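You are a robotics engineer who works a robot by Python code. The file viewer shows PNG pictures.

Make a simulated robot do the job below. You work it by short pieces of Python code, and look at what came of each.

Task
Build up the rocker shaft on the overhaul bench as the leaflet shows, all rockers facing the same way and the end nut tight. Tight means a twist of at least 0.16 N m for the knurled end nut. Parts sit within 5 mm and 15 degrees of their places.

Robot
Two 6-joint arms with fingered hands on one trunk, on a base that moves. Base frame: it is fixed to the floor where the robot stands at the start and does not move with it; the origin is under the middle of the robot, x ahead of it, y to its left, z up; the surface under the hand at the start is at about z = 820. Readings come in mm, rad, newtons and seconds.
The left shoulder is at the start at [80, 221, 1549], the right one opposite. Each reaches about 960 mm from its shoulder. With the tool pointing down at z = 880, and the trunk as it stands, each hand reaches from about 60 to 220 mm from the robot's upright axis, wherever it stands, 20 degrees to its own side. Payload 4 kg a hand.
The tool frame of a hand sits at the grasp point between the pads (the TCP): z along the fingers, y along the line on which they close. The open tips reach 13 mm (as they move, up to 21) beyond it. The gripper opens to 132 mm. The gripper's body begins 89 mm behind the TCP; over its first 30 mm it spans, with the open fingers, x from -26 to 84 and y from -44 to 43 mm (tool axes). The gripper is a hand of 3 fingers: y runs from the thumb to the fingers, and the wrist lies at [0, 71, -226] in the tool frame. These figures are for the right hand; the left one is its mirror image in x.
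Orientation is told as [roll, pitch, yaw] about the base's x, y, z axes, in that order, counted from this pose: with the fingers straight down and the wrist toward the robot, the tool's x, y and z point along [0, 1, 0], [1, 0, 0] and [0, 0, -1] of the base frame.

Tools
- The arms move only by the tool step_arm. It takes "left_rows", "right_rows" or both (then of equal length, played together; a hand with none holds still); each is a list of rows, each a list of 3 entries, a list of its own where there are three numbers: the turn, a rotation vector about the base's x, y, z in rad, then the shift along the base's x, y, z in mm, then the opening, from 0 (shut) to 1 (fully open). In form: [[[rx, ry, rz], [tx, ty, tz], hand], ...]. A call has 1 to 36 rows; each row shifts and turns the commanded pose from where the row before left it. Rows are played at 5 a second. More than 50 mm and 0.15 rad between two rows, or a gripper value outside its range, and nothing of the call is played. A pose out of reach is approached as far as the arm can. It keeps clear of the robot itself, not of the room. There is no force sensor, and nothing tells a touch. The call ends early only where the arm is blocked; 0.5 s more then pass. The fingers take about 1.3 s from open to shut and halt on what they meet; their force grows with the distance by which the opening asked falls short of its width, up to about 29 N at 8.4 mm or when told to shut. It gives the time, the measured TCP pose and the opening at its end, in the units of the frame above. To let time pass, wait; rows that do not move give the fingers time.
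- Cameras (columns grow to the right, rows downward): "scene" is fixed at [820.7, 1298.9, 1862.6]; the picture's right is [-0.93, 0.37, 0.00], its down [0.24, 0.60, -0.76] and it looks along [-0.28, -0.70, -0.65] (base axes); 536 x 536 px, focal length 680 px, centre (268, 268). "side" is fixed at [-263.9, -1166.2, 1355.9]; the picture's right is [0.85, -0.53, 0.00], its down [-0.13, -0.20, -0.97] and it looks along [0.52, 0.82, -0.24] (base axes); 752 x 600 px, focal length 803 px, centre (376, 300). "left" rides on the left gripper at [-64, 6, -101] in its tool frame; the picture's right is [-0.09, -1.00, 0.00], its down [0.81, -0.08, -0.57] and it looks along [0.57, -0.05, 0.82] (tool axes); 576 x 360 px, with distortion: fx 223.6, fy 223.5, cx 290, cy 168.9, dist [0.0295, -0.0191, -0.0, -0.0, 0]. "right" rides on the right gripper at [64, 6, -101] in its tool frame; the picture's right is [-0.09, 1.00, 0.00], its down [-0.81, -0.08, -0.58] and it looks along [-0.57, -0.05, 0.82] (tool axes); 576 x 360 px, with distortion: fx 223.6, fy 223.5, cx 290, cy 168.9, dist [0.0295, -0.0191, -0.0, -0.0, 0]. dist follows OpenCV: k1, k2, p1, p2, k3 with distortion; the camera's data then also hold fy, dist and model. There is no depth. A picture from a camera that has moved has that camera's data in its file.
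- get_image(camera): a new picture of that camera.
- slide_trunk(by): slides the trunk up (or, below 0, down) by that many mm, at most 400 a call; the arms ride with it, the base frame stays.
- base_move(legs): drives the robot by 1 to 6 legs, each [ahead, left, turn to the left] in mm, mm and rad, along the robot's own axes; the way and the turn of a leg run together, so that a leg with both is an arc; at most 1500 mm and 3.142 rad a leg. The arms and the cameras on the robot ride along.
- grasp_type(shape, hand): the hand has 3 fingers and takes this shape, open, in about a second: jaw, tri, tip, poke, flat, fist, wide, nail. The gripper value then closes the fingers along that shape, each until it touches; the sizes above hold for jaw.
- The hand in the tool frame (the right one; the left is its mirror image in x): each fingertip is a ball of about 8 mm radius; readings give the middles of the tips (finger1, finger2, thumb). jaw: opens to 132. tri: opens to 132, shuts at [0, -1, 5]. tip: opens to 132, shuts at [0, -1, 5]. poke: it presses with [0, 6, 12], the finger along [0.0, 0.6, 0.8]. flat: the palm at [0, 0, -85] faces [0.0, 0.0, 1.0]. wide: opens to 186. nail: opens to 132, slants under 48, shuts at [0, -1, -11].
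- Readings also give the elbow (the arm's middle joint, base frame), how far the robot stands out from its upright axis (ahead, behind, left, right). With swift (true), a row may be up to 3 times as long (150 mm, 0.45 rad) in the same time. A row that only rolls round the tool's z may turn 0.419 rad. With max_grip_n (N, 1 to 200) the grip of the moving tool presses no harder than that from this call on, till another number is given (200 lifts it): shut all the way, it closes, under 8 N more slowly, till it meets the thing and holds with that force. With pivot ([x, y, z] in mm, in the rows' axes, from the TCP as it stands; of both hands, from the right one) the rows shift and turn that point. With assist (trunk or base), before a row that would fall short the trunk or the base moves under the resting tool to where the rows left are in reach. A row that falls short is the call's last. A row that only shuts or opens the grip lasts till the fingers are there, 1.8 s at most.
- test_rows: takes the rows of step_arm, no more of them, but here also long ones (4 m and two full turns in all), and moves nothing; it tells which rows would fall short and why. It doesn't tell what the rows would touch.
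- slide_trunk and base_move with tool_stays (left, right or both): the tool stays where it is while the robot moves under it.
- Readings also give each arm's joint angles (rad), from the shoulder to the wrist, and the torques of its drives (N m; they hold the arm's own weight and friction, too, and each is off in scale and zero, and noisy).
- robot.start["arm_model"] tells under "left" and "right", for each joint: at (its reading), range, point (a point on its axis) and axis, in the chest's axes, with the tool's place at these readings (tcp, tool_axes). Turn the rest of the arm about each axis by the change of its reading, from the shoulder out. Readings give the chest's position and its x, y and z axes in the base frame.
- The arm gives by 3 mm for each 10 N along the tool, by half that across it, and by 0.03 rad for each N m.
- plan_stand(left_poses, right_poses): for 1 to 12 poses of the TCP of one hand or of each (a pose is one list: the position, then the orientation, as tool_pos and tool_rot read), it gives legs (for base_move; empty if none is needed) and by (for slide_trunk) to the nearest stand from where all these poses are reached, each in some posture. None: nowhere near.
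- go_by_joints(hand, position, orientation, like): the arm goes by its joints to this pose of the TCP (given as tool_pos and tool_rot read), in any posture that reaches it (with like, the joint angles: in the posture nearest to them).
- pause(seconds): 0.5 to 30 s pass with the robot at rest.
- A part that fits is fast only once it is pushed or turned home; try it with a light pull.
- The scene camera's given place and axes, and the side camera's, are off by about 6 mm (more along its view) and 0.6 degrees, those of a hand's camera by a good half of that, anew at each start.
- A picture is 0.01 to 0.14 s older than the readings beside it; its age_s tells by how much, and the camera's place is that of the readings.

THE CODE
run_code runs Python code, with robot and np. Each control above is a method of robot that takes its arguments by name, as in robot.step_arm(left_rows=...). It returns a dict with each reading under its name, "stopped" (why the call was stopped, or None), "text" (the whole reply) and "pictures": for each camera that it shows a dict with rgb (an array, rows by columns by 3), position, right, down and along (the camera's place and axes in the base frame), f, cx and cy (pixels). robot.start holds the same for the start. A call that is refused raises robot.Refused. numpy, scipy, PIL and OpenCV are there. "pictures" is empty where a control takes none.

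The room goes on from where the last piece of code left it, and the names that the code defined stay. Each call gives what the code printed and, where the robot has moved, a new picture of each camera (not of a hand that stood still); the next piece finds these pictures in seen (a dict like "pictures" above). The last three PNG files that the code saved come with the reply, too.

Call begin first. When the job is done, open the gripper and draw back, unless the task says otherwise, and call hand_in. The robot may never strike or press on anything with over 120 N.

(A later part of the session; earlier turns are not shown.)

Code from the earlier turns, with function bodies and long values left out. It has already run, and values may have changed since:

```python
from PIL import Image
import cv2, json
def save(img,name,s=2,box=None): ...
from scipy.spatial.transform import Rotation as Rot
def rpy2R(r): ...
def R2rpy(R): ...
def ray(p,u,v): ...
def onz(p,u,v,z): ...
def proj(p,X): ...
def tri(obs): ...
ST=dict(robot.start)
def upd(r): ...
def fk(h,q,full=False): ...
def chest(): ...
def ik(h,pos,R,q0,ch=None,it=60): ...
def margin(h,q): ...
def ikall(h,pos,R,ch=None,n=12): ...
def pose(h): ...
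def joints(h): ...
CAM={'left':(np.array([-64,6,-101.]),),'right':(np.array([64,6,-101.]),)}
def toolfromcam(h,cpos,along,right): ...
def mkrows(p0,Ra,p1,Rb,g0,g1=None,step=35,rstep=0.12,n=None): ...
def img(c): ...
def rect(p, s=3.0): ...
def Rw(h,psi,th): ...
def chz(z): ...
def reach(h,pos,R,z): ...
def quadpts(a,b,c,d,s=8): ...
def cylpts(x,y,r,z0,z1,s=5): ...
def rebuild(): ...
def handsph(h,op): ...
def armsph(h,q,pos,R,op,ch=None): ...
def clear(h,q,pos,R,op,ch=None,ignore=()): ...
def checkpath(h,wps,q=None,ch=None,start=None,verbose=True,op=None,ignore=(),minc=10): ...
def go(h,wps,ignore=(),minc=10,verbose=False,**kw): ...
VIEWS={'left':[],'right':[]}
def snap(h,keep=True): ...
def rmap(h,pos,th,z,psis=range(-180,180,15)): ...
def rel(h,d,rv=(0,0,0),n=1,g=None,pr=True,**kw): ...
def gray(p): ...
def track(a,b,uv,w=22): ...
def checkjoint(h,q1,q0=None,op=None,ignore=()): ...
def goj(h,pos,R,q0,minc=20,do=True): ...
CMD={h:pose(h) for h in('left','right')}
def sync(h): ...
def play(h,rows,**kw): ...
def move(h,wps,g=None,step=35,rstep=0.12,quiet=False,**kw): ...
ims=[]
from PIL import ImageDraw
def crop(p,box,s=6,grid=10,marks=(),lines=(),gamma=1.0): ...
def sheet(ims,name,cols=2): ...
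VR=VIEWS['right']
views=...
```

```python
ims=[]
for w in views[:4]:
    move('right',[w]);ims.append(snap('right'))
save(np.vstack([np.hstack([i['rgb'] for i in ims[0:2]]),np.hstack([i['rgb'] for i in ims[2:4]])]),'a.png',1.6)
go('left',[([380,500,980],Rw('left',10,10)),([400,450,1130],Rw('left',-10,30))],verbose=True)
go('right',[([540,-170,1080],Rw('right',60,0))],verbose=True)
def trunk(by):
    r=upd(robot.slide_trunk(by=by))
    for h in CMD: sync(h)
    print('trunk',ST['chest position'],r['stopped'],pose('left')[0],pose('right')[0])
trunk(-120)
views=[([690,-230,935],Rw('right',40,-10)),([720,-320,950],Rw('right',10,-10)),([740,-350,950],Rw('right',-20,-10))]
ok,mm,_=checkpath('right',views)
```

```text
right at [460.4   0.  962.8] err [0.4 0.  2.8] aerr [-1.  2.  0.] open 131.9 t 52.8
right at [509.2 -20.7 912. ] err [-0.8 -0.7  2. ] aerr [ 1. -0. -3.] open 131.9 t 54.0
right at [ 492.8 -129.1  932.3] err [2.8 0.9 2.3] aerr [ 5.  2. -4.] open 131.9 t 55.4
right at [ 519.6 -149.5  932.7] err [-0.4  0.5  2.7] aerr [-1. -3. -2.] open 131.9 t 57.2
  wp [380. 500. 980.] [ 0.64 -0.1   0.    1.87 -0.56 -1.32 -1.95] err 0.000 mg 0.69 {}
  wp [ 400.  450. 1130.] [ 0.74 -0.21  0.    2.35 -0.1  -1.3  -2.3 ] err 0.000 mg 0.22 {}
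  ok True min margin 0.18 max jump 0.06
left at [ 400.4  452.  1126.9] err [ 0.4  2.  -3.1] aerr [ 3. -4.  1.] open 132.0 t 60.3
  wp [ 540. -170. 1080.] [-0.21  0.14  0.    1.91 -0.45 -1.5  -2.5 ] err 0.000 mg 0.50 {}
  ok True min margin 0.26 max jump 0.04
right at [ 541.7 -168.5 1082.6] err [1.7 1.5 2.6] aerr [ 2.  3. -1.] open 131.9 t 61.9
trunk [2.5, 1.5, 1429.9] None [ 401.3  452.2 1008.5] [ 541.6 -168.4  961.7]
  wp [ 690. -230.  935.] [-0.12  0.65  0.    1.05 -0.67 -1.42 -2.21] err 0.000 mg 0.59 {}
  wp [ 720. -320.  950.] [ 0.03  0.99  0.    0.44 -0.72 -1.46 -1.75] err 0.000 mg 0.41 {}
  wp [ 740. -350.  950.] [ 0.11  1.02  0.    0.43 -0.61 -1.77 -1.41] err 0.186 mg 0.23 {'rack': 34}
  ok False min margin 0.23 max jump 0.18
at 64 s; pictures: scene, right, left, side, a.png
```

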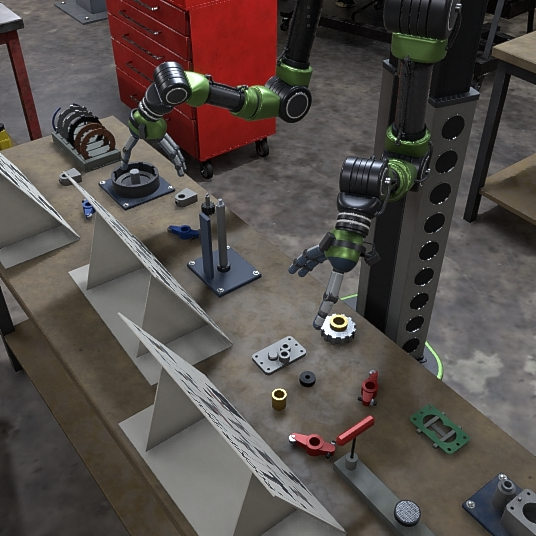

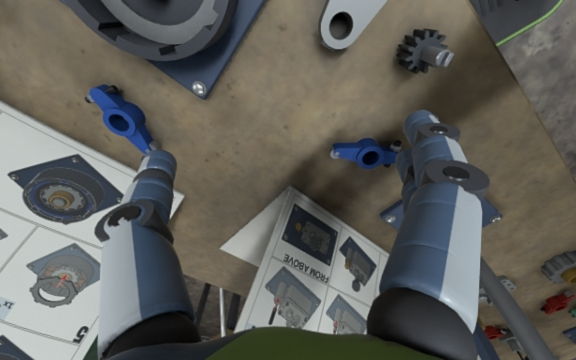

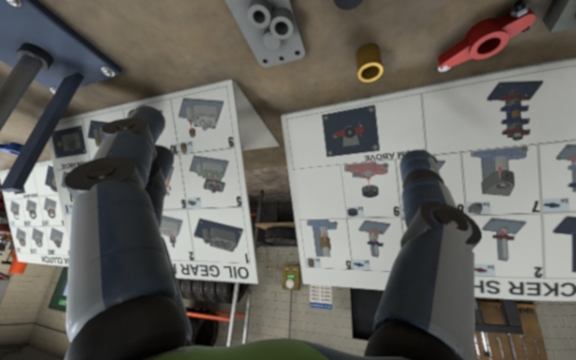

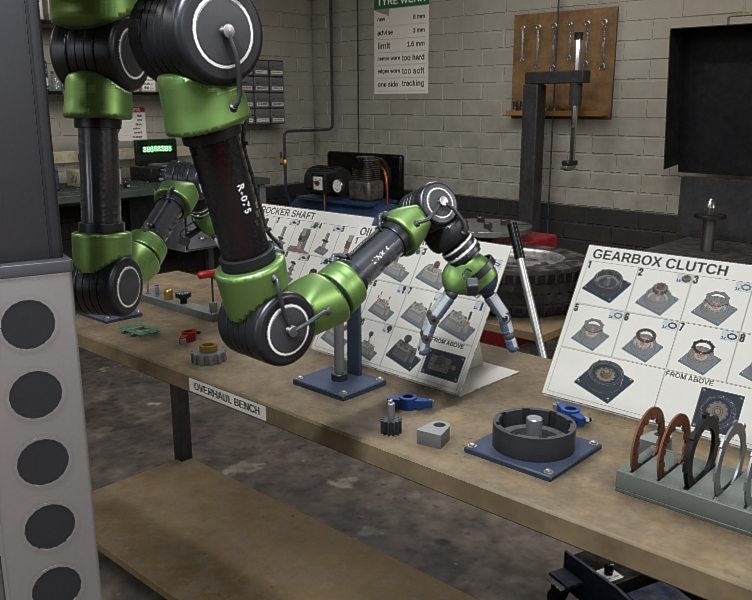

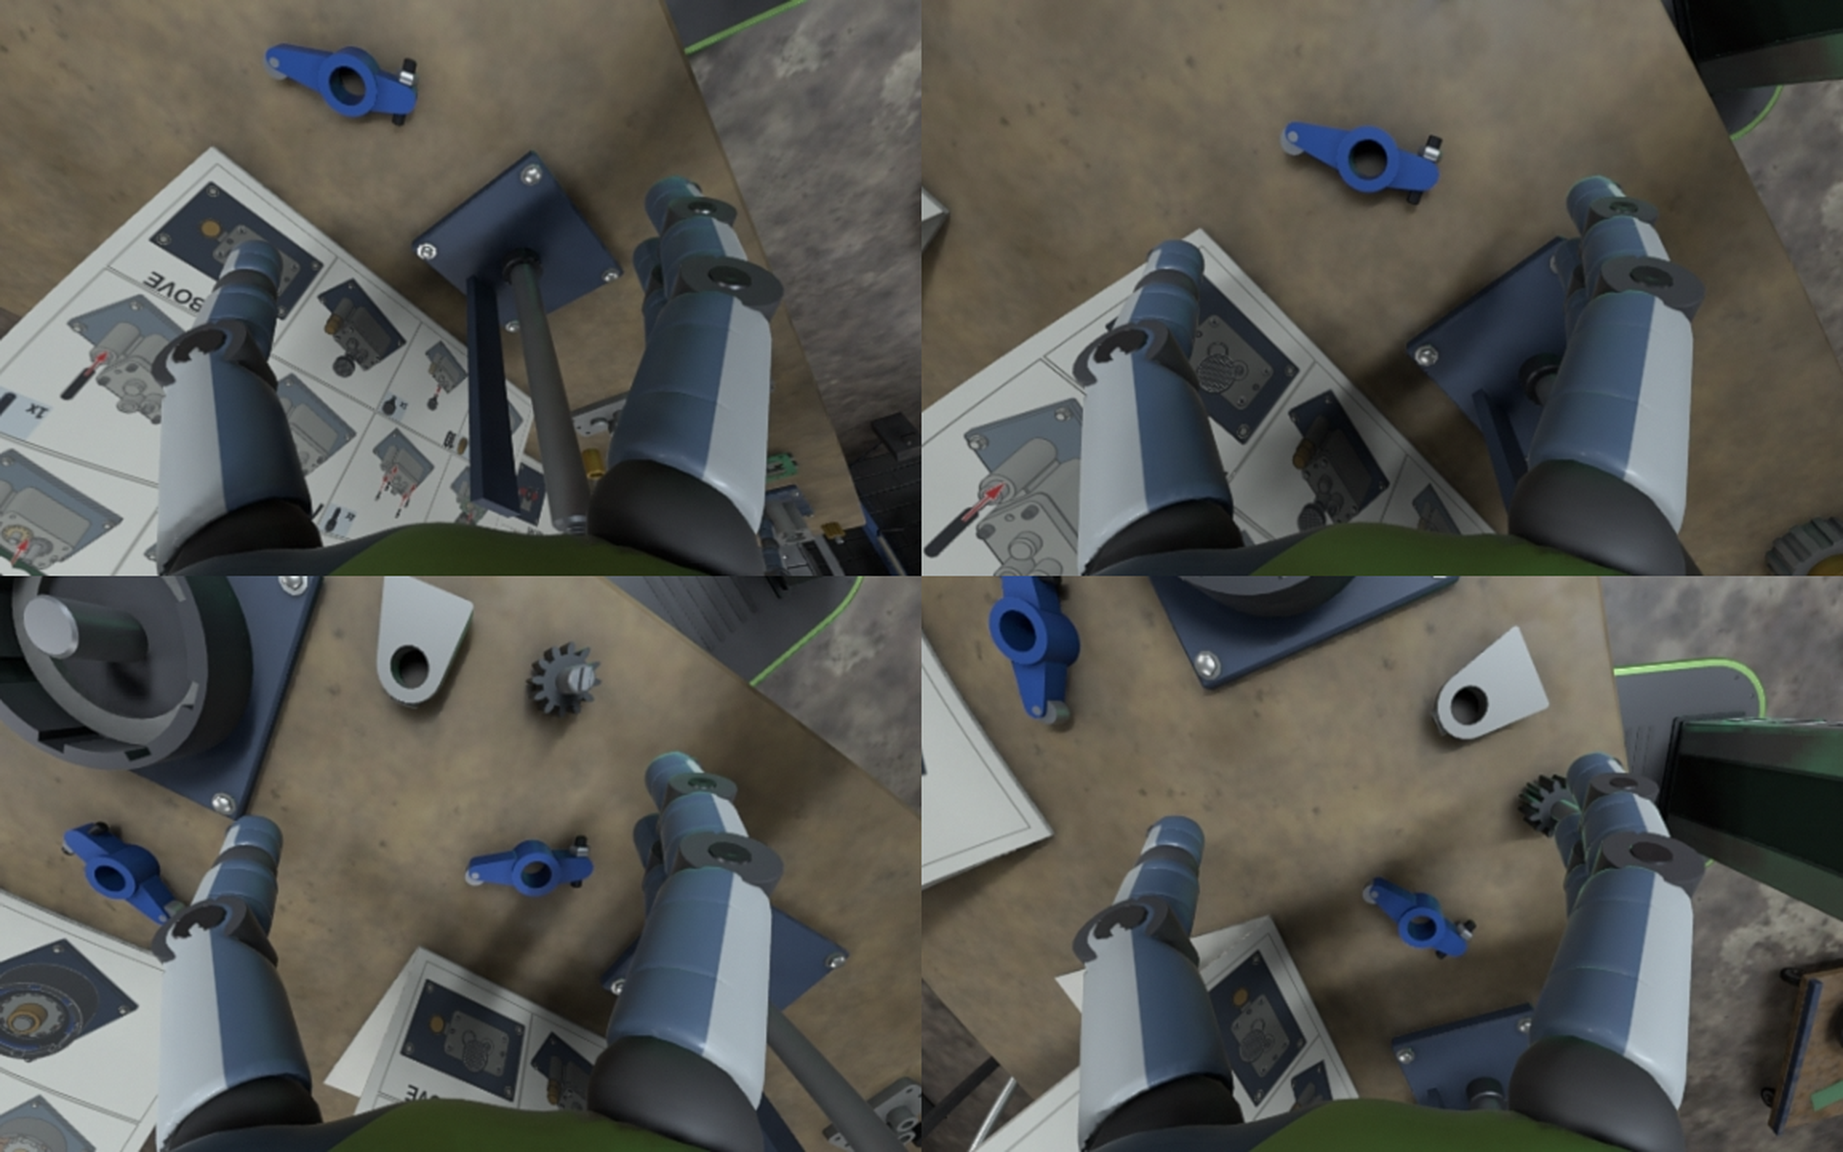

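```python
ims=[]
for w in views[:2]:
    move('right',[w]);ims.append(snap('right'))
go('right',[([730,-350,965],Rw('right',10,-20))],verbose=True);ims.append(snap('right'))
save(np.vstack([np.hstack([i['rgb'] for i in ims[0:2]]),np.hstack([ims[2]['rgb'],ims[2]['rgb']*0])]),'a.png',1.6)
```

```text
right at [ 687.5 -229.5  936.3] err [-2.5  0.5  1.3] aerr [-3. -4.  5.] open 131.9 t 65.3
right at [ 720.8 -319.5  951.9] err [0.8 0.5 1.9] aerr [-5. -4.  3.] open 131.9 t 67.0
  wp [ 730. -350.  965.] [ 0.06  1.21  0.    0.03 -0.73 -1.44 -1.76] err 0.138 mg 0.00 {}
  ok False min margin 0.00 max jump 0.53
Traceback (most recent call last):
  File "code26", line 5, in <module>
    go('right',[([730,-350,965],Rw('right',10,-20))],verbose=True);ims.append(snap('right'))
    ~~^^^^^^^^^^^^^^^^^^^^^^^^^^^^^^^^^^^^^^^^^^^^^^^^^^^^^^^^^^^^
  File "code10", line 81, in go
    raise RuntimeError('path not ok')
RuntimeError: path not ok
at 67 s; pictures: scene, right, side
```

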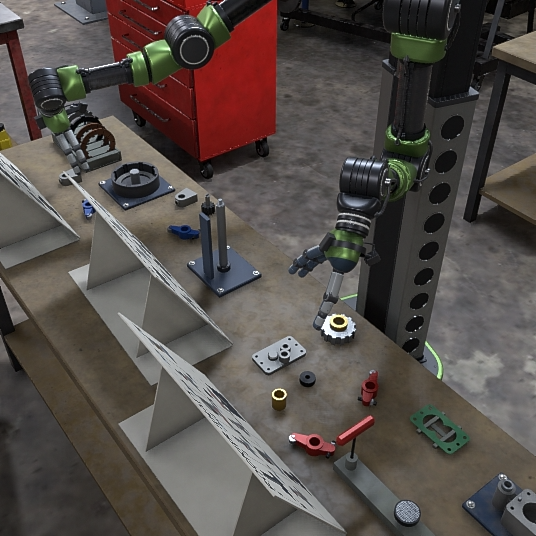

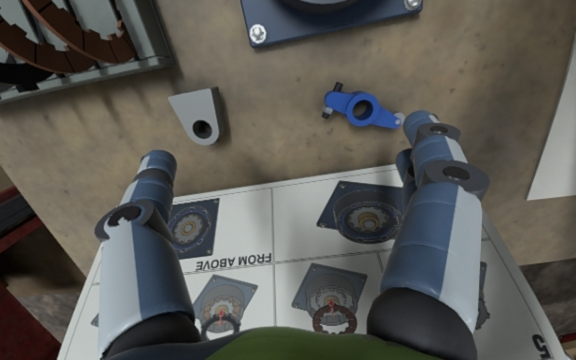

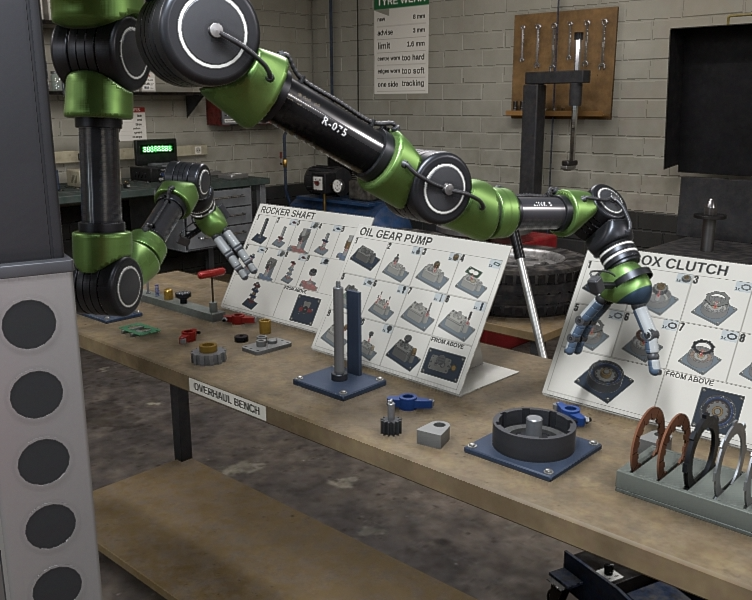

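```python
from scipy.optimize import least_squares
from scipy.sparse import lil_matrix
def fmask(h):
    m=np.full((360,576),255,np.uint8)
    if h=='right': polys=[[(90,360),(90,215),(135,145),(180,145),(185,250),(205,320),(360,315),(392,210),(390,105),(445,105),(495,165),(485,360)]]
    else: polys=[[(60,360),(60,165),(105,100),(170,100),(180,200),(195,335),(360,335),(395,220),(395,145),(440,145),(485,220),(480,360)]]
    cv2.fillPoly(m,[np.array(p,np.int32) for p in polys],0);return m
sift=cv2.SIFT_create(contrastThreshold=0.015)
def feats(p):
    g=gray(p).astype(np.uint8);g=cv2.resize(g,None,fx=2,fy=2,interpolation=cv2.INTER_CUBIC)
    k,d=sift.detectAndCompute(g,cv2.resize(fmask(p['h']),None,fx=2,fy=2))
    return (np.array([x.pt for x in k])-0.25+.5)/2-.5+0.0,d
def rays(p,uv):
    K=np.array([[p['f'],0,p['cx']],[0,p.get('fy',p['f']),p['cy']],[0,0,1]])
    xy=cv2.undistortPoints(np.array(uv,float).reshape(-1,1,2),K,np.array(p['dist'],float)).reshape(-1,2)
    return np.c_[xy,np.ones(len(xy))]
def matchall(V):
    F=[feats(p) for p in V];M=[]
    bf=cv2.BFMatcher()
    for i in range(len(V)):
        for j in range(i+1,len(V)):
            ms=[m for m,n in bf.knnMatch(F[i][1],F[j][1],k=2) if m.distance<0.75*n.distance]
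            for m in ms:
                a=F[i][0][m.queryIdx];b=F[j][0][m.trainIdx]
                X,e=tri([(V[i],*a),(V[j],*b)])
                dist=np.linalg.norm(X-V[i]['position'])
                if e[0]<2+0.008*dist and 800<X[2]<1120 and 80<dist<600 and (X-V[i]['position'])@V[i]['along']>0: M.append((i,j,a,b,X))
    return M
MR=matchall(VIEWS['right']);ML=matchall(VIEWS['left'])
print(len(MR),len(ML))
from collections import Counter
print(Counter((m[0],m[1]) for m in MR));print(Counter((m[0],m[1]) for m in ML))
for h in CAM:
    A=np.array([v['tool'][1].T@(v['position']-v['tool'][0]) for v in VIEWS[h]]);print(h,A.mean(0),A.std(0))
    B=np.array([Rot.from_matrix(v['tool'][1].T@np.array([v['right'],v['down'],v['along']]).T@CAM[h][1].T).as_rotvec() for v in VIEWS[h]]);print(B.mean(0)*1000,B.std(0)*1000)
```

```text
2522 473
Counter({(0, 3): 302, (2, 4): 203, (1, 2): 191, (0, 5): 186, (0, 4): 174, (0, 1): 160, (0, 2): 149, (1, 4): 145, (1, 3): 119, (9, 10): 106, (3, 4): 102, (4, 5): 75, (2, 3): 72, (3, 5): 68, (7, 8): 58, (5, 6): 55, (2, 5): 52, (1, 5): 43, (3, 6): 41, (7, 9): 36, (0, 6): 32, (3, 7): 19, (4, 6): 12, (3, 8): 11, (5, 7): 10, (6, 8): 10, (0, 8): 9, (7, 10): 9, (8, 9): 9, (4, 7): 7, (6, 7): 7, (0, 7): 6, (2, 6): 6, (2, 9): 6, (3, 9): 6, (5, 8): 6, (0, 9): 5, (1, 6): 5, (6, 9): 4, (5, 9): 2, (1, 7): 1, (2, 8): 1, (4, 8): 1, (8, 10): 1})
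Counter({(0, 1): 104, (2, 3): 73, (0, 2): 49, (2, 4): 48, (3, 4): 48, (0, 4): 47, (1, 2): 35, (0, 3): 30, (1, 4): 27, (1, 3): 12})
left [ -64.5     6.14 -101.5 ] [0.51 0.9  1.02]
[-2.98  1.25  2.35] [1.28 1.6  1.13]
right [  64.56    5.76 -100.09] [1.07 1.16 0.53]
[-1.4  -0.67  1.04] [0.95 1.62 1.15]
at 67 s; pictures: none, as the robot has not moved
```

```python
CAM0={}
for h in CAM:
    A=np.array([v['tool'][1].T@(v['position']-v['tool'][0]) for v in VIEWS[h]])
    B=Rot.from_matrix(np.array([v['tool'][1].T@np.array([v['right'],v['down'],v['along']]).T for v in VIEWS[h]])).mean().as_matrix()
    CAM0[h]=(np.array([-64 if h=='left' else 64,6,-101.]),B)
def toolest(v):
    # average the two noisy readings of the tool's pose
    h=v['h'];C=Rot.from_matrix(np.array([v['right'],v['down'],v['along']]).T).as_matrix() if 'raw' not in v else v['raw'][1]
    cp=v['position'] if 'raw' not in v else v['raw'][0]
    R2=C@CAM0[h][1].T;R=Rot.from_matrix(np.array([R2,v['tool'][1]])).mean().as_matrix()
    return (cp-R@CAM0[h][0]+v['tool'][0])/2,R
def ba(h,V,M,sp=0.7,sr=0.002):
    T=[toolest(v) for v in V];n=len(V)
    I=np.array([m[0] for m in M]);J=np.array([m[1] for m in M])
    a=rays(V[0],[m[2] for m in M]);b=rays(V[0],[m[3] for m in M])
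    cnt=Counter(zip(I,J));w=np.array([min(1,(25/cnt[(i,j)]))**.5 for i,j in zip(I,J)])
    def cams(x):
        c=CAM0[h][0]+x[:3];C=Rot.from_rotvec(x[3:6]).as_matrix()@CAM0[h][1]
        d=x[6:].reshape(n,6);Rs=Rot.from_rotvec(d[:,3:]).as_matrix()@np.array([t[1] for t in T])
        return np.array([t[0] for t in T])+d[:,:3]+Rs@c,Rs@C,c,C
    def res(x):
        o,C,_,_=cams(x)
        da=np.einsum('nij,nj->ni',C[I],a);db=np.einsum('nij,nj->ni',C[J],b);t=o[J]-o[I]
        e=np.einsum('ni,ni->n',t,np.cross(da,db))
        ga=np.einsum('nji,nj->ni',C[I],np.cross(db,t))[:,:2];gb=np.einsum('nji,nj->ni',C[J],np.cross(t,da))[:,:2]
        e=e/np.sqrt((ga**2).sum(1)+(gb**2).sum(1))*223.6/0.35
        e=np.sign(e)*np.sqrt(2*np.log1p(e*e/2)*1.0)*w
        d=x[6:].reshape(n,6)
        return np.r_[e,x[:3]/3,x[3:6]/0.006,(d[:,:3]/sp).ravel(),(d[:,3:]/sr).ravel()]
    s=least_squares(res,np.zeros(6+6*n),x_scale=np.tile([1,1,1,.003,.003,.003],n+1))
    cov=np.linalg.inv(s.jac.T@s.jac)
    print(h,'dpos',s.x[:3],'drot mrad',s.x[3:6]*1000,'sd',np.sqrt(np.diag(cov))[:3],np.sqrt(np.diag(cov))[3:6]*1000,'med res',np.median(np.abs(s.fun[:len(M)]/w))*.35)
    print(' view deltas rms',s.x[6:].reshape(n,6).std(0)*[1,1,1,1000,1000,1000])
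    return cams(s.x)
BA={};HE={}
for h,M in(('right',MR),('left',ML)):
    BA[h]=ba(h,VIEWS[h],M);HE[h]=BA[h][2:]
```

```text
right dpos [ 3.8   4.07 -5.5 ] drot mrad [ 1.57  1.61 -2.23] sd [0.61 0.74 0.82] [1.4  2.04 1.74] med res 0.14389251529192773
 view deltas rms [0.28 0.43 0.18 0.4  0.58 0.5 ]
left dpos [-1.85 -1.67 -0.86] drot mrad [-3.04  7.82 -2.54] sd [1.1  1.11 2.28] [2.87 3.1  4.57] med res 0.1866069591815608
 view deltas rms [0.12 0.29 0.69 0.57 0.54 0.88]
at 67 s; pictures: none, as the robot has not moved
```

```python
def setcam(v,o,C):
    if 'raw' not in v: v['raw']=(v['position'].copy(),Rot.from_matrix(np.array([v['right'],v['down'],v['along']]).T).as_matrix())
    v['position']=o;v['right'],v['down'],v['along']=C.T
def calib(v):
    t,R=toolest(v);v['T']=(t,R);setcam(v,t+R@HE[v['h']][0],R@HE[v['h']][1]);return v
for h in VIEWS:
    for k,v in enumerate(VIEWS[h]):
        v['T']=toolest(v);setcam(v,BA[h][0][k],BA[h][1][k])
def toolcam(h,he=None):
    he=HE[h] if he is None else he
    return dict(position=he[0],right=he[1][:,0],down=he[1][:,1],along=he[1][:,2],f=223.6,fy=223.5,cx=290,cy=168.9,dist=np.array([0.0295,-0.0191,0,0,0]))
def circ(c,r,n=(0,0,1),k=40):
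    n=np.array(n,float);n/=np.linalg.norm(n);a=np.cross(n,[1,0,0] if abs(n[0])<.9 else [0,1,0]);a/=np.linalg.norm(a);b=np.cross(n,a)
    t=np.linspace(0,2*np.pi,k)[:,None];return np.array(c)+r*(np.cos(t)*a+np.sin(t)*b)
def ball(cam,c,r): return proj(cam,circ(c,r,np.array(c)-cam['position']))
o=[]
for h,v in(('right',VIEWS['right'][6]),('left',VIEWS['left'][3])):
    L=[(ball(toolcam(h),c,8),'lime') for c in v['tips']]+[(ball(toolcam(h,CAM0[h]),c,8),'red') for c in v['tips']]
    o+=[crop(v,(100,90,200,200),7,lines=L,gamma=.8),crop(v,(375,90,475,200),7,lines=L,gamma=.8)]
sheet(o,'a.png')
```

```text
at 67 s; pictures: a.png
```

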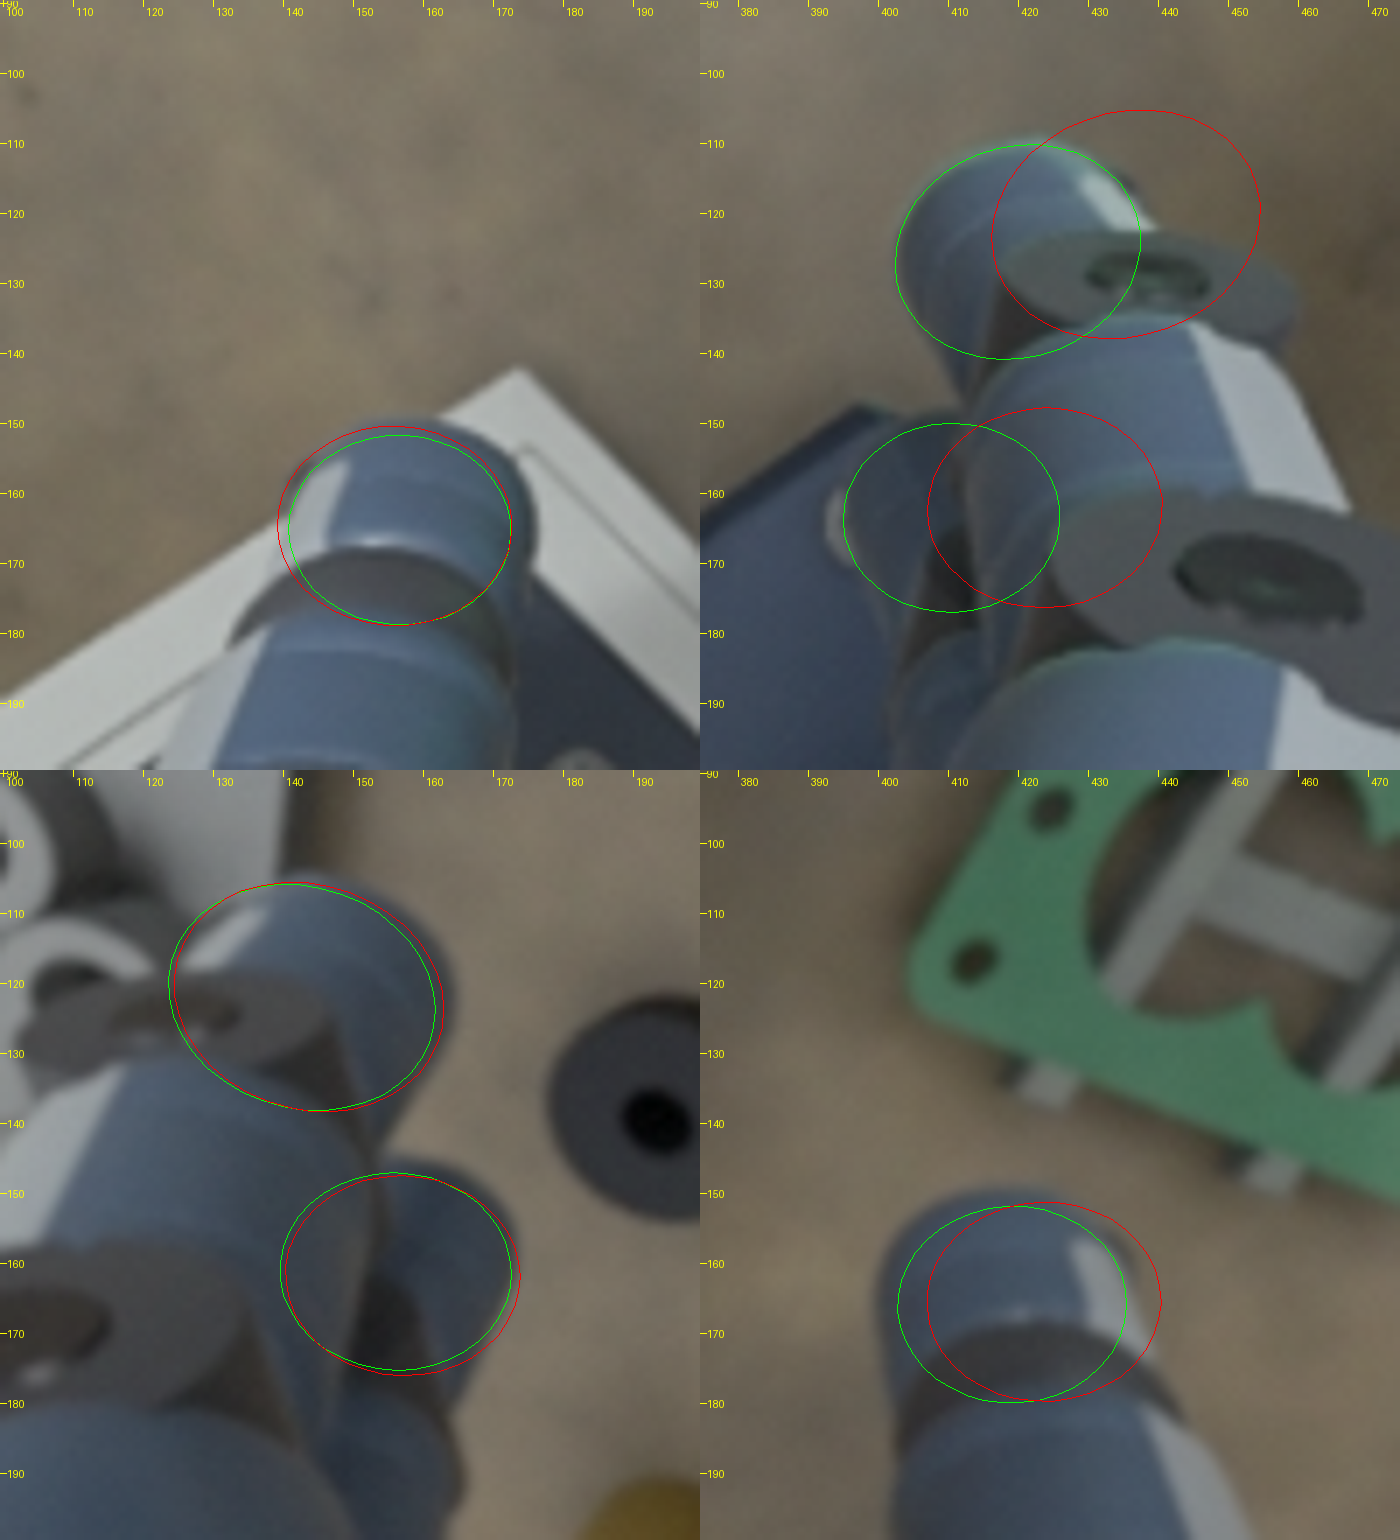

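```python
VR=VIEWS['right'];VL=VIEWS['left']
print('stud top',tri([(VR[0],293.6,194.5),(VR[1],296,161.3),(VR[2],297,121.5),(VR[3],288.3,163.5),(VR[4],291,318)]))
print('shoulder',tri([(VR[0],293,182),(VR[1],294.2,144),(VR[2],296.8,114.5),(VR[3],287.8,148),(VR[4],290.2,296.5)]))
print('post c1',tri([(VR[0],251,178),(VR[1],230.5,130.5),(VR[2],243,109.5),(VR[3],250.5,145.3),(VR[4],233,275.3)]))
print('post c2',tri([(VR[0],276.3,189.3),(VR[1],260,147.5),(VR[2],263.5,142.5),(VR[4],262,280)]))
print('post c0',tri([(VR[0],245.5,181.8),(VR[1],221.5,134.2),(VR[2],235,114.3),(VR[3],248,148.3),(VR[4],224.5,276.8)]))
print('post c3',tri([(VR[0],270.8,192.5),(VR[1],252,150.6),(VR[2],255.5,146.5)]))
print('post base',onz(VR[4],250.3,113.5,828),onz(VR[4],245,117,828))
print('blue1 top',tri([(VR[5],217.5,53.5),(VR[6],279.3,98.5),(VR[7],334.5,188.3)]))
Xs=np.array([m[4] for m in MR]);
Xs=np.array([tri([(VR[m[0]],*m[2]),(VR[m[1]],*m[3])])[0] for m in MR if np.linalg.norm(VR[m[0]]['position']-VR[m[1]]['position'])>40])
lo=Xs[Xs[:,2]<850];print(np.histogram(lo[:,2],bins=np.arange(810,850,2)))
def ortho(v,c,z,half=50,s=8,ang=0,gamma=.75,lines=(),marks=()):
    # top view: picture up = heading ang (deg), picture right = 90 deg to the right of it
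    a=np.radians(ang);up=np.array([np.cos(a),np.sin(a),0]);rt=np.array([np.sin(a),-np.cos(a),0])
    n=int(2*half*s);uu,vv=np.meshgrid((np.arange(n)+.5)/s-half,(np.arange(n)+.5)/s-half)
    C=np.array([c[0],c[1],z],float)
    X=C+uu[...,None]*rt-vv[...,None]*up
    m=proj(v,X.reshape(-1,3)).reshape(n,n,2).astype(np.float32)
    o=cv2.remap(np.ascontiguousarray(v['rgb']).astype(np.uint8),m[...,0],m[...,1],cv2.INTER_CUBIC)
    im=Image.fromarray((255*(o/255.)**gamma).astype(np.uint8));d=ImageDraw.Draw(im)
    for k in range(-half//10*10,half+1,10):
        x=(k+half)*s
        d.line([x,0,x,8],fill='yellow');d.text((x+2,8),str(k),fill='yellow');d.line([0,n-x,8,n-x],fill='yellow');d.text((10,n-x-5),str(k),fill='yellow')
        for j in range(-half//10*10,half+1,10): y=(j+half)*s;d.point([(x,y),(x+1,y),(x,y+1),(x+1,y+1)],fill='yellow')
    for l in lines:
        col='lime'
        if isinstance(l,tuple): l,col=l
        l=np.array(l,float)
        if l.shape[1]==3: # re-project through the camera onto the plane
            o_=v['position'];l=o_+(l-o_)*((z-o_[2])/(l[:,2]-o_[2]))[:,None]
        d.line([(((p[:2]-C[:2])@rt[:2]+half)*s,(half-(p[:2]-C[:2])@up[:2])*s) for p in l],fill=col)
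    return im
```

```text
stud top (array([ 459.37,  119.66, 1024.88]), [0.39057124823651207, 0.4716474659866655, 0.3335230398077893, 0.14620894538398543, 0.29692044797965456])
shoulder (array([ 459.34,  119.44, 1013.52]), [0.3147533617361933, 0.49591332584474823, 0.391044390447047, 0.5967440392052097, 0.4043494522755122])
post c1 (array([499.69, 114.08, 999.01]), [0.21716993510019267, 0.12553602501859581, 0.6842653014753591, 0.15722491824450313, 0.49372605525044483])
post c2 (array([491.65, 144.46, 998.52]), [0.16790988403448046, 0.11107510184838999, 0.05938198258440701, 0.11596759143913893])
post c0 (array([507.56, 116.43, 998.94]), [0.14073821172333056, 0.06359034877162946, 0.07304467395276089, 0.17218477807505111, 0.07848972473996058])
post c3 (array([499.35, 146.67, 998.88]), [0.46135513245401777, 0.2900518256755829, 0.1968990754479109])
post base [501.41 116.71 828.  ] [509.64 119.15 828.  ]
blue1 top (array([503.02, -50.46, 844.02]), [0.9637236291431168, 0.6393073062079533, 1.5082232312914063])
(array([ 1,  2,  5,  5, 35, 25,  9, 26, 33, 36, 37, 34, 26, 25, 14, 11, 30, 15, 18]), array([810, 812, 814, 816, 818, 820, 822, 824, 826, 828, 830, 832, 834, 836, 838, 840, 842, 844, 846, 848]))
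at 67 s; pictures: none, as the robot has not moved
```

```python
SH=np.array([459.4,119.6])
print('blue1 top',tri([(VR[5],217.3,53.5),(VR[6],280,98.5)]))
sheet([crop(VR[5],(155,15,275,95),7,gamma=.7),crop(VR[6],(215,60,335,140),7,gamma=.7),crop(VR[7],(275,150,395,230),7,gamma=.7),crop(VR[8],(255,180,375,260),7,gamma=.7),crop(VR[7],(205,5,325,95),7,gamma=.7),crop(VR[8],(295,25,415,115),7,gamma=.7)],'a.png')
```

```text
blue1 top (array([501.83, -50.45, 845.08]), [0.046781040745010445, 0.04678104074504014])
at 67 s; pictures: a.png
```

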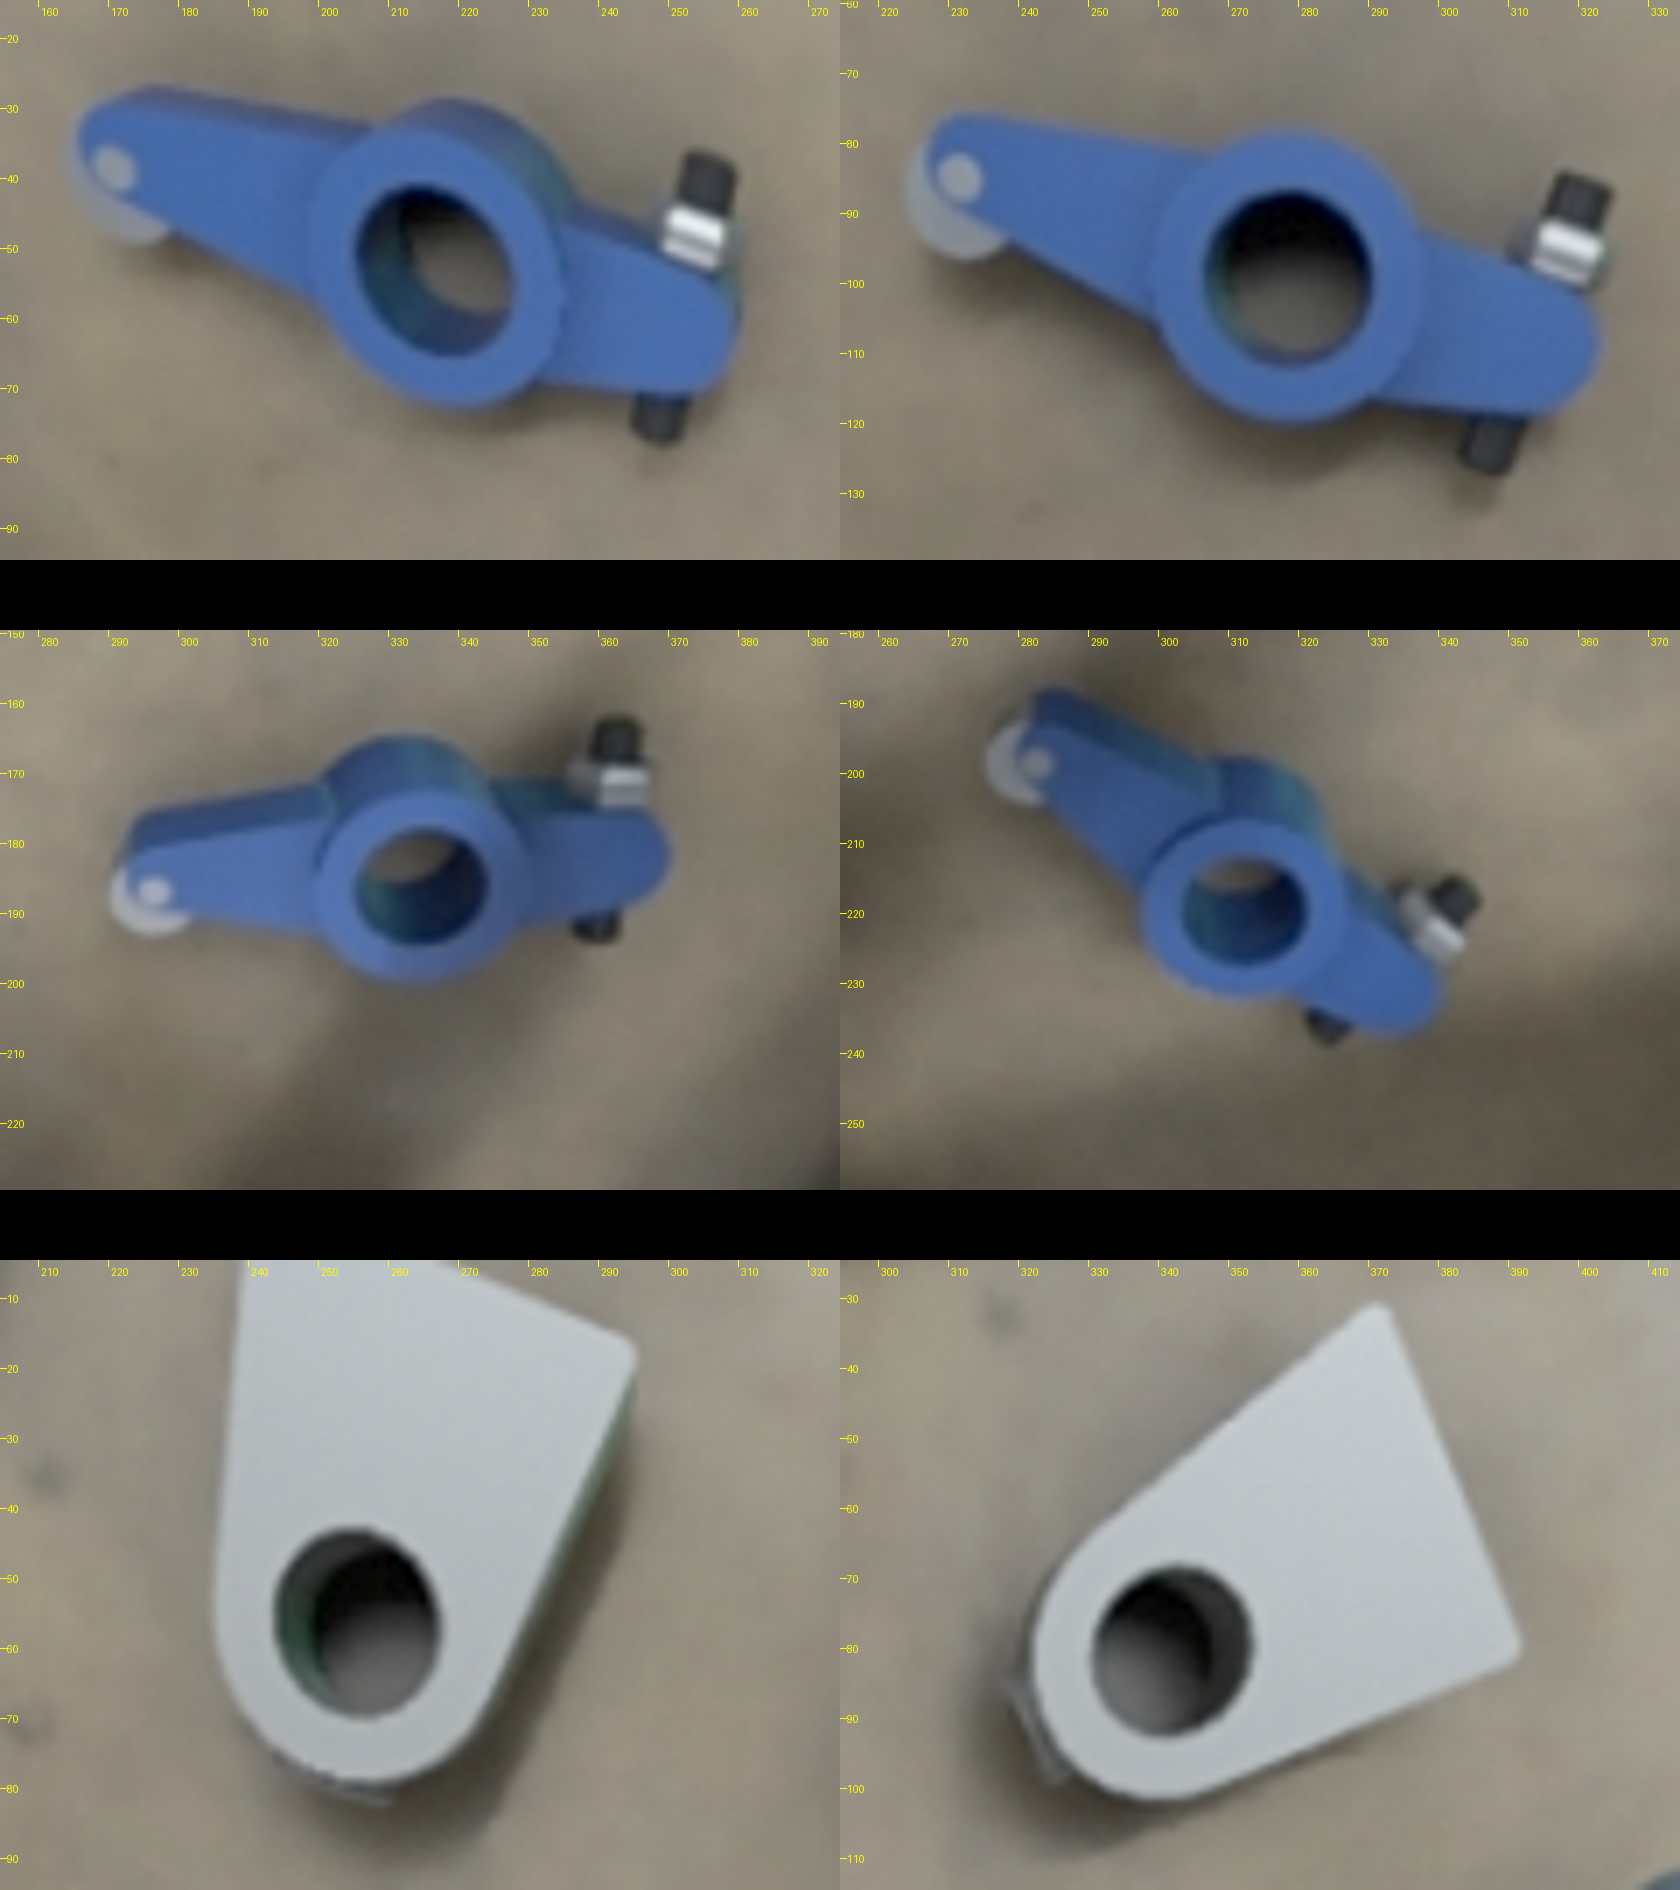

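```python
B1,e=tri([(VR[5],216.7,53.3),(VR[6],278.5,99.2),(VR[7],334.7,186.2),(VR[8],312.4,219.8)]);print('blue1 hole top',B1,e)
B1p,e=tri([(VR[5],171,38.3),(VR[6],231.5,84.7),(VR[7],296.6,187),(VR[8],282.7,198.7)]);print('pin',B1p,e)
print('screw end',tri([(VR[5],256,37.5),(VR[6],321.3,85.5),(VR[7],362.5,163.5),(VR[8],343.5,217.3)]))
P1,e=tri([(VR[7],255.5,56.4),(VR[8],342,80.3)]);print('ped1',P1,e)
print('ped1 corner',tri([(VR[7],295.5,17),(VR[8],392,80.5)]))
hd=np.degrees(np.arctan2(*(B1p-B1)[[1,0]]));print(hd)
sheet([ortho(VR[6],B1,B1[2],ang=hd+90),ortho(VR[6],B1,B1[2]-10,ang=hd+90),ortho(VR[8],P1,P1[2],ang=0),ortho(VR[2],SH,1012,ang=15)],'a.png')
```

```text
blue1 hole top [503.44 -50.49 841.4 ] [0.07970189540348364, 0.05321873339924275, 0.1263482294281367, 0.10383097202462246]
pin [533.57 -76.63 837.8 ] [0.15453947736058288, 0.13095818127894318, 0.07499610687499009, 0.04045347757738013]
screw end (array([467.48, -45.  , 831.18]), [0.2168511993535663, 0.4562458266751177, 0.33195960387895734, 0.49526081741367517])
ped1 [ 470.28 -189.32  843.38] [0.07993913911516118, 0.07993913911516448]
ped1 corner (array([ 428.05, -185.11,  843.44]), [0.07638778730366043, 0.0763877873035855])
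-40.94645409609594
at 67 s; pictures: a.png
```

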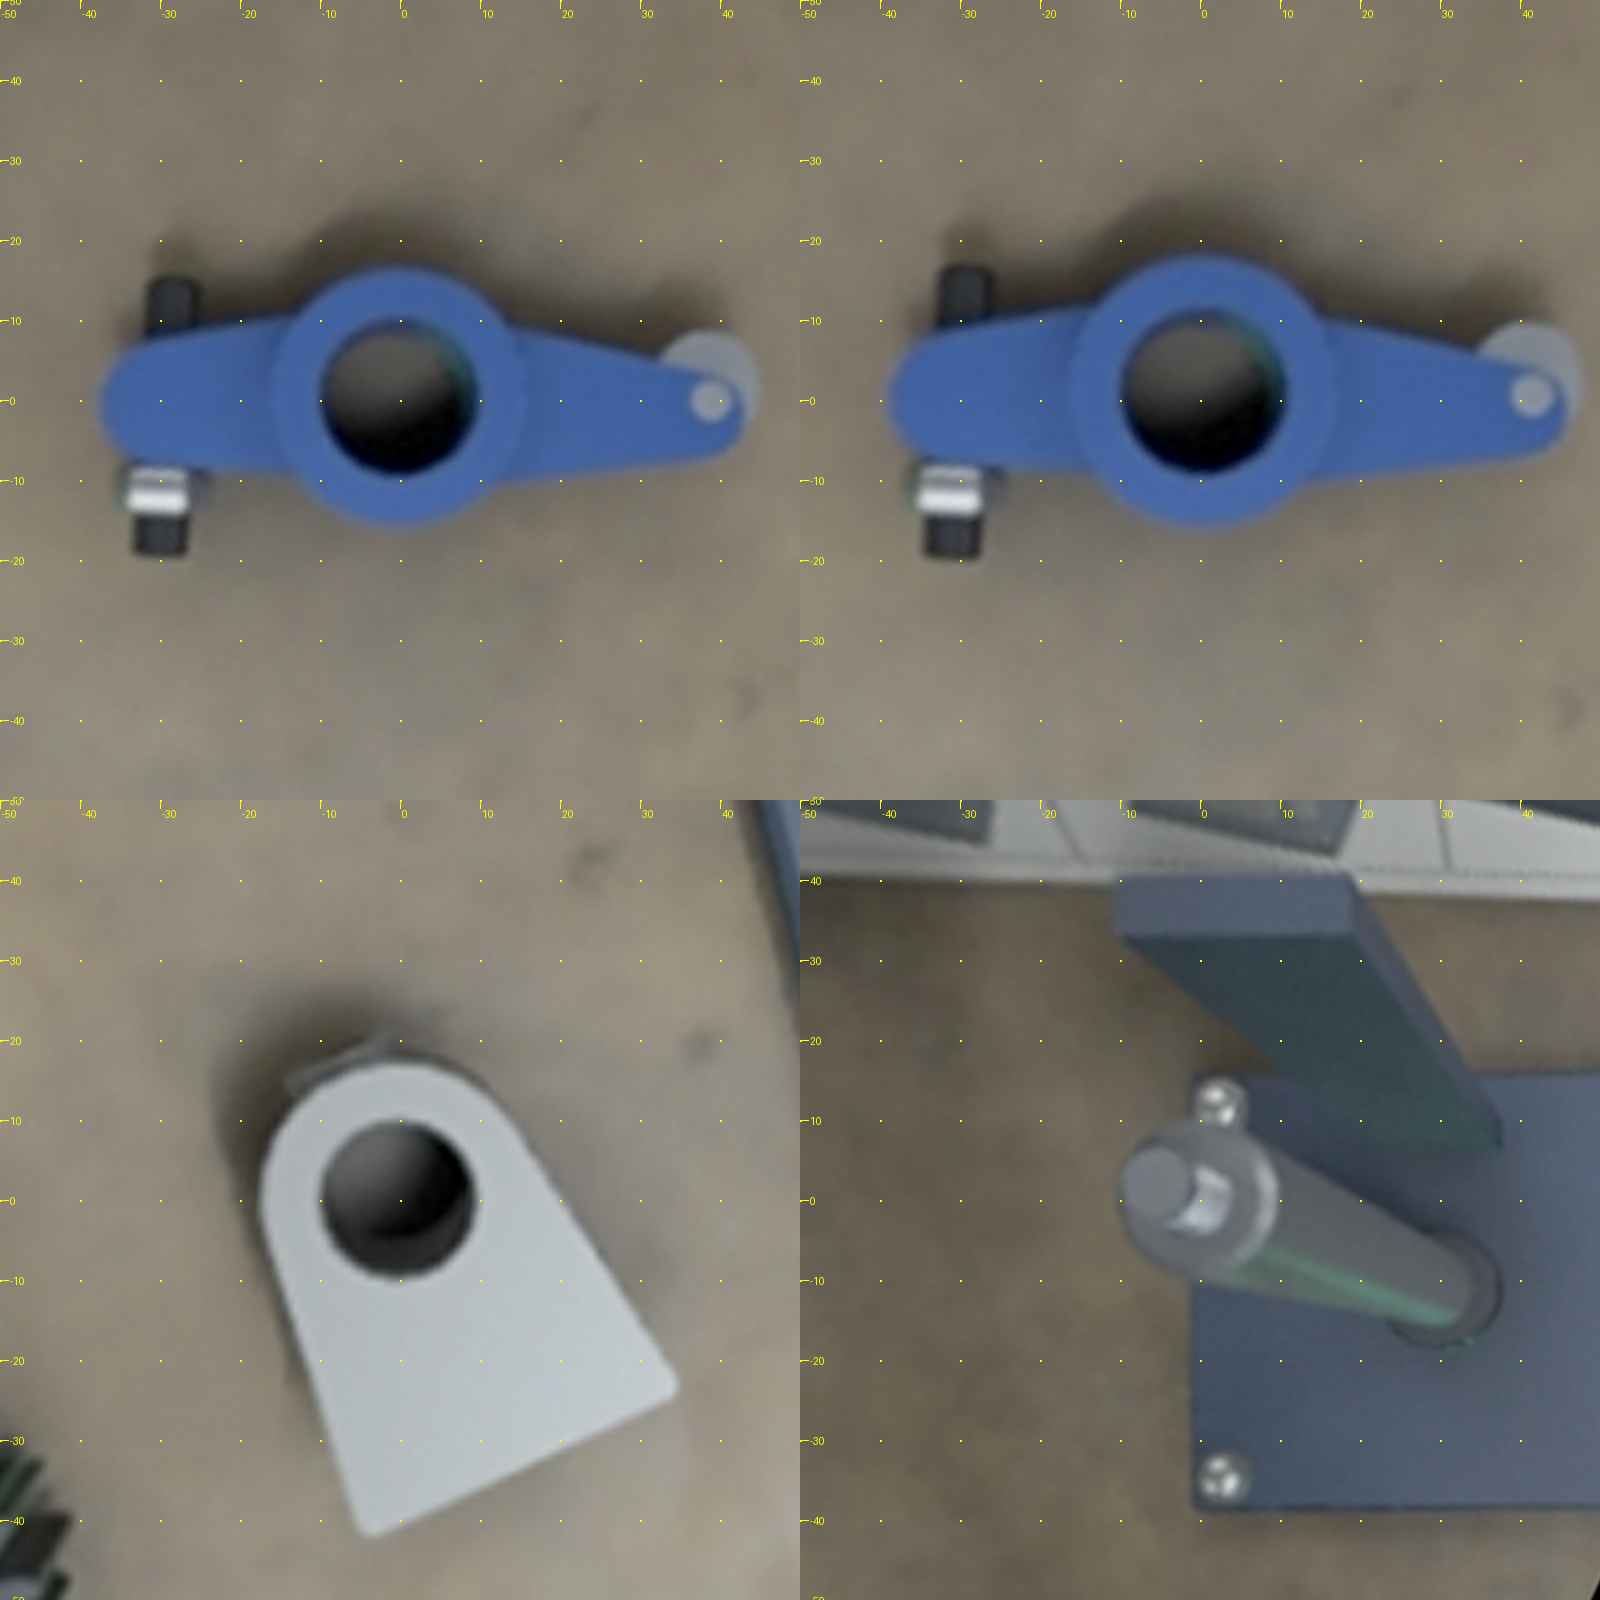

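```python
sheet([ortho(VR[9],(705,-255),841.4,ang=0),ortho(VR[10],(705,-255),841.4,ang=0),ortho(VR[10],(735,-405),843.4,ang=0),ortho(VL[3],(322,570),841.4,ang=0),ortho(VL[2],(475,648),841.4,ang=0),ortho(VL[1],(475,648),841.4,ang=0)],'a.png')
sheet([crop(VL[k],(int(u-35),int(v-35),int(u+35),int(v+35)),6,gamma=.7) for X in ([420,500,826],[495,533,840]) for k in range(5) for u,v in [proj(VL[k],X)]],'b.png',5)
```

```text
at 67 s; pictures: none, as the robot has not moved
```

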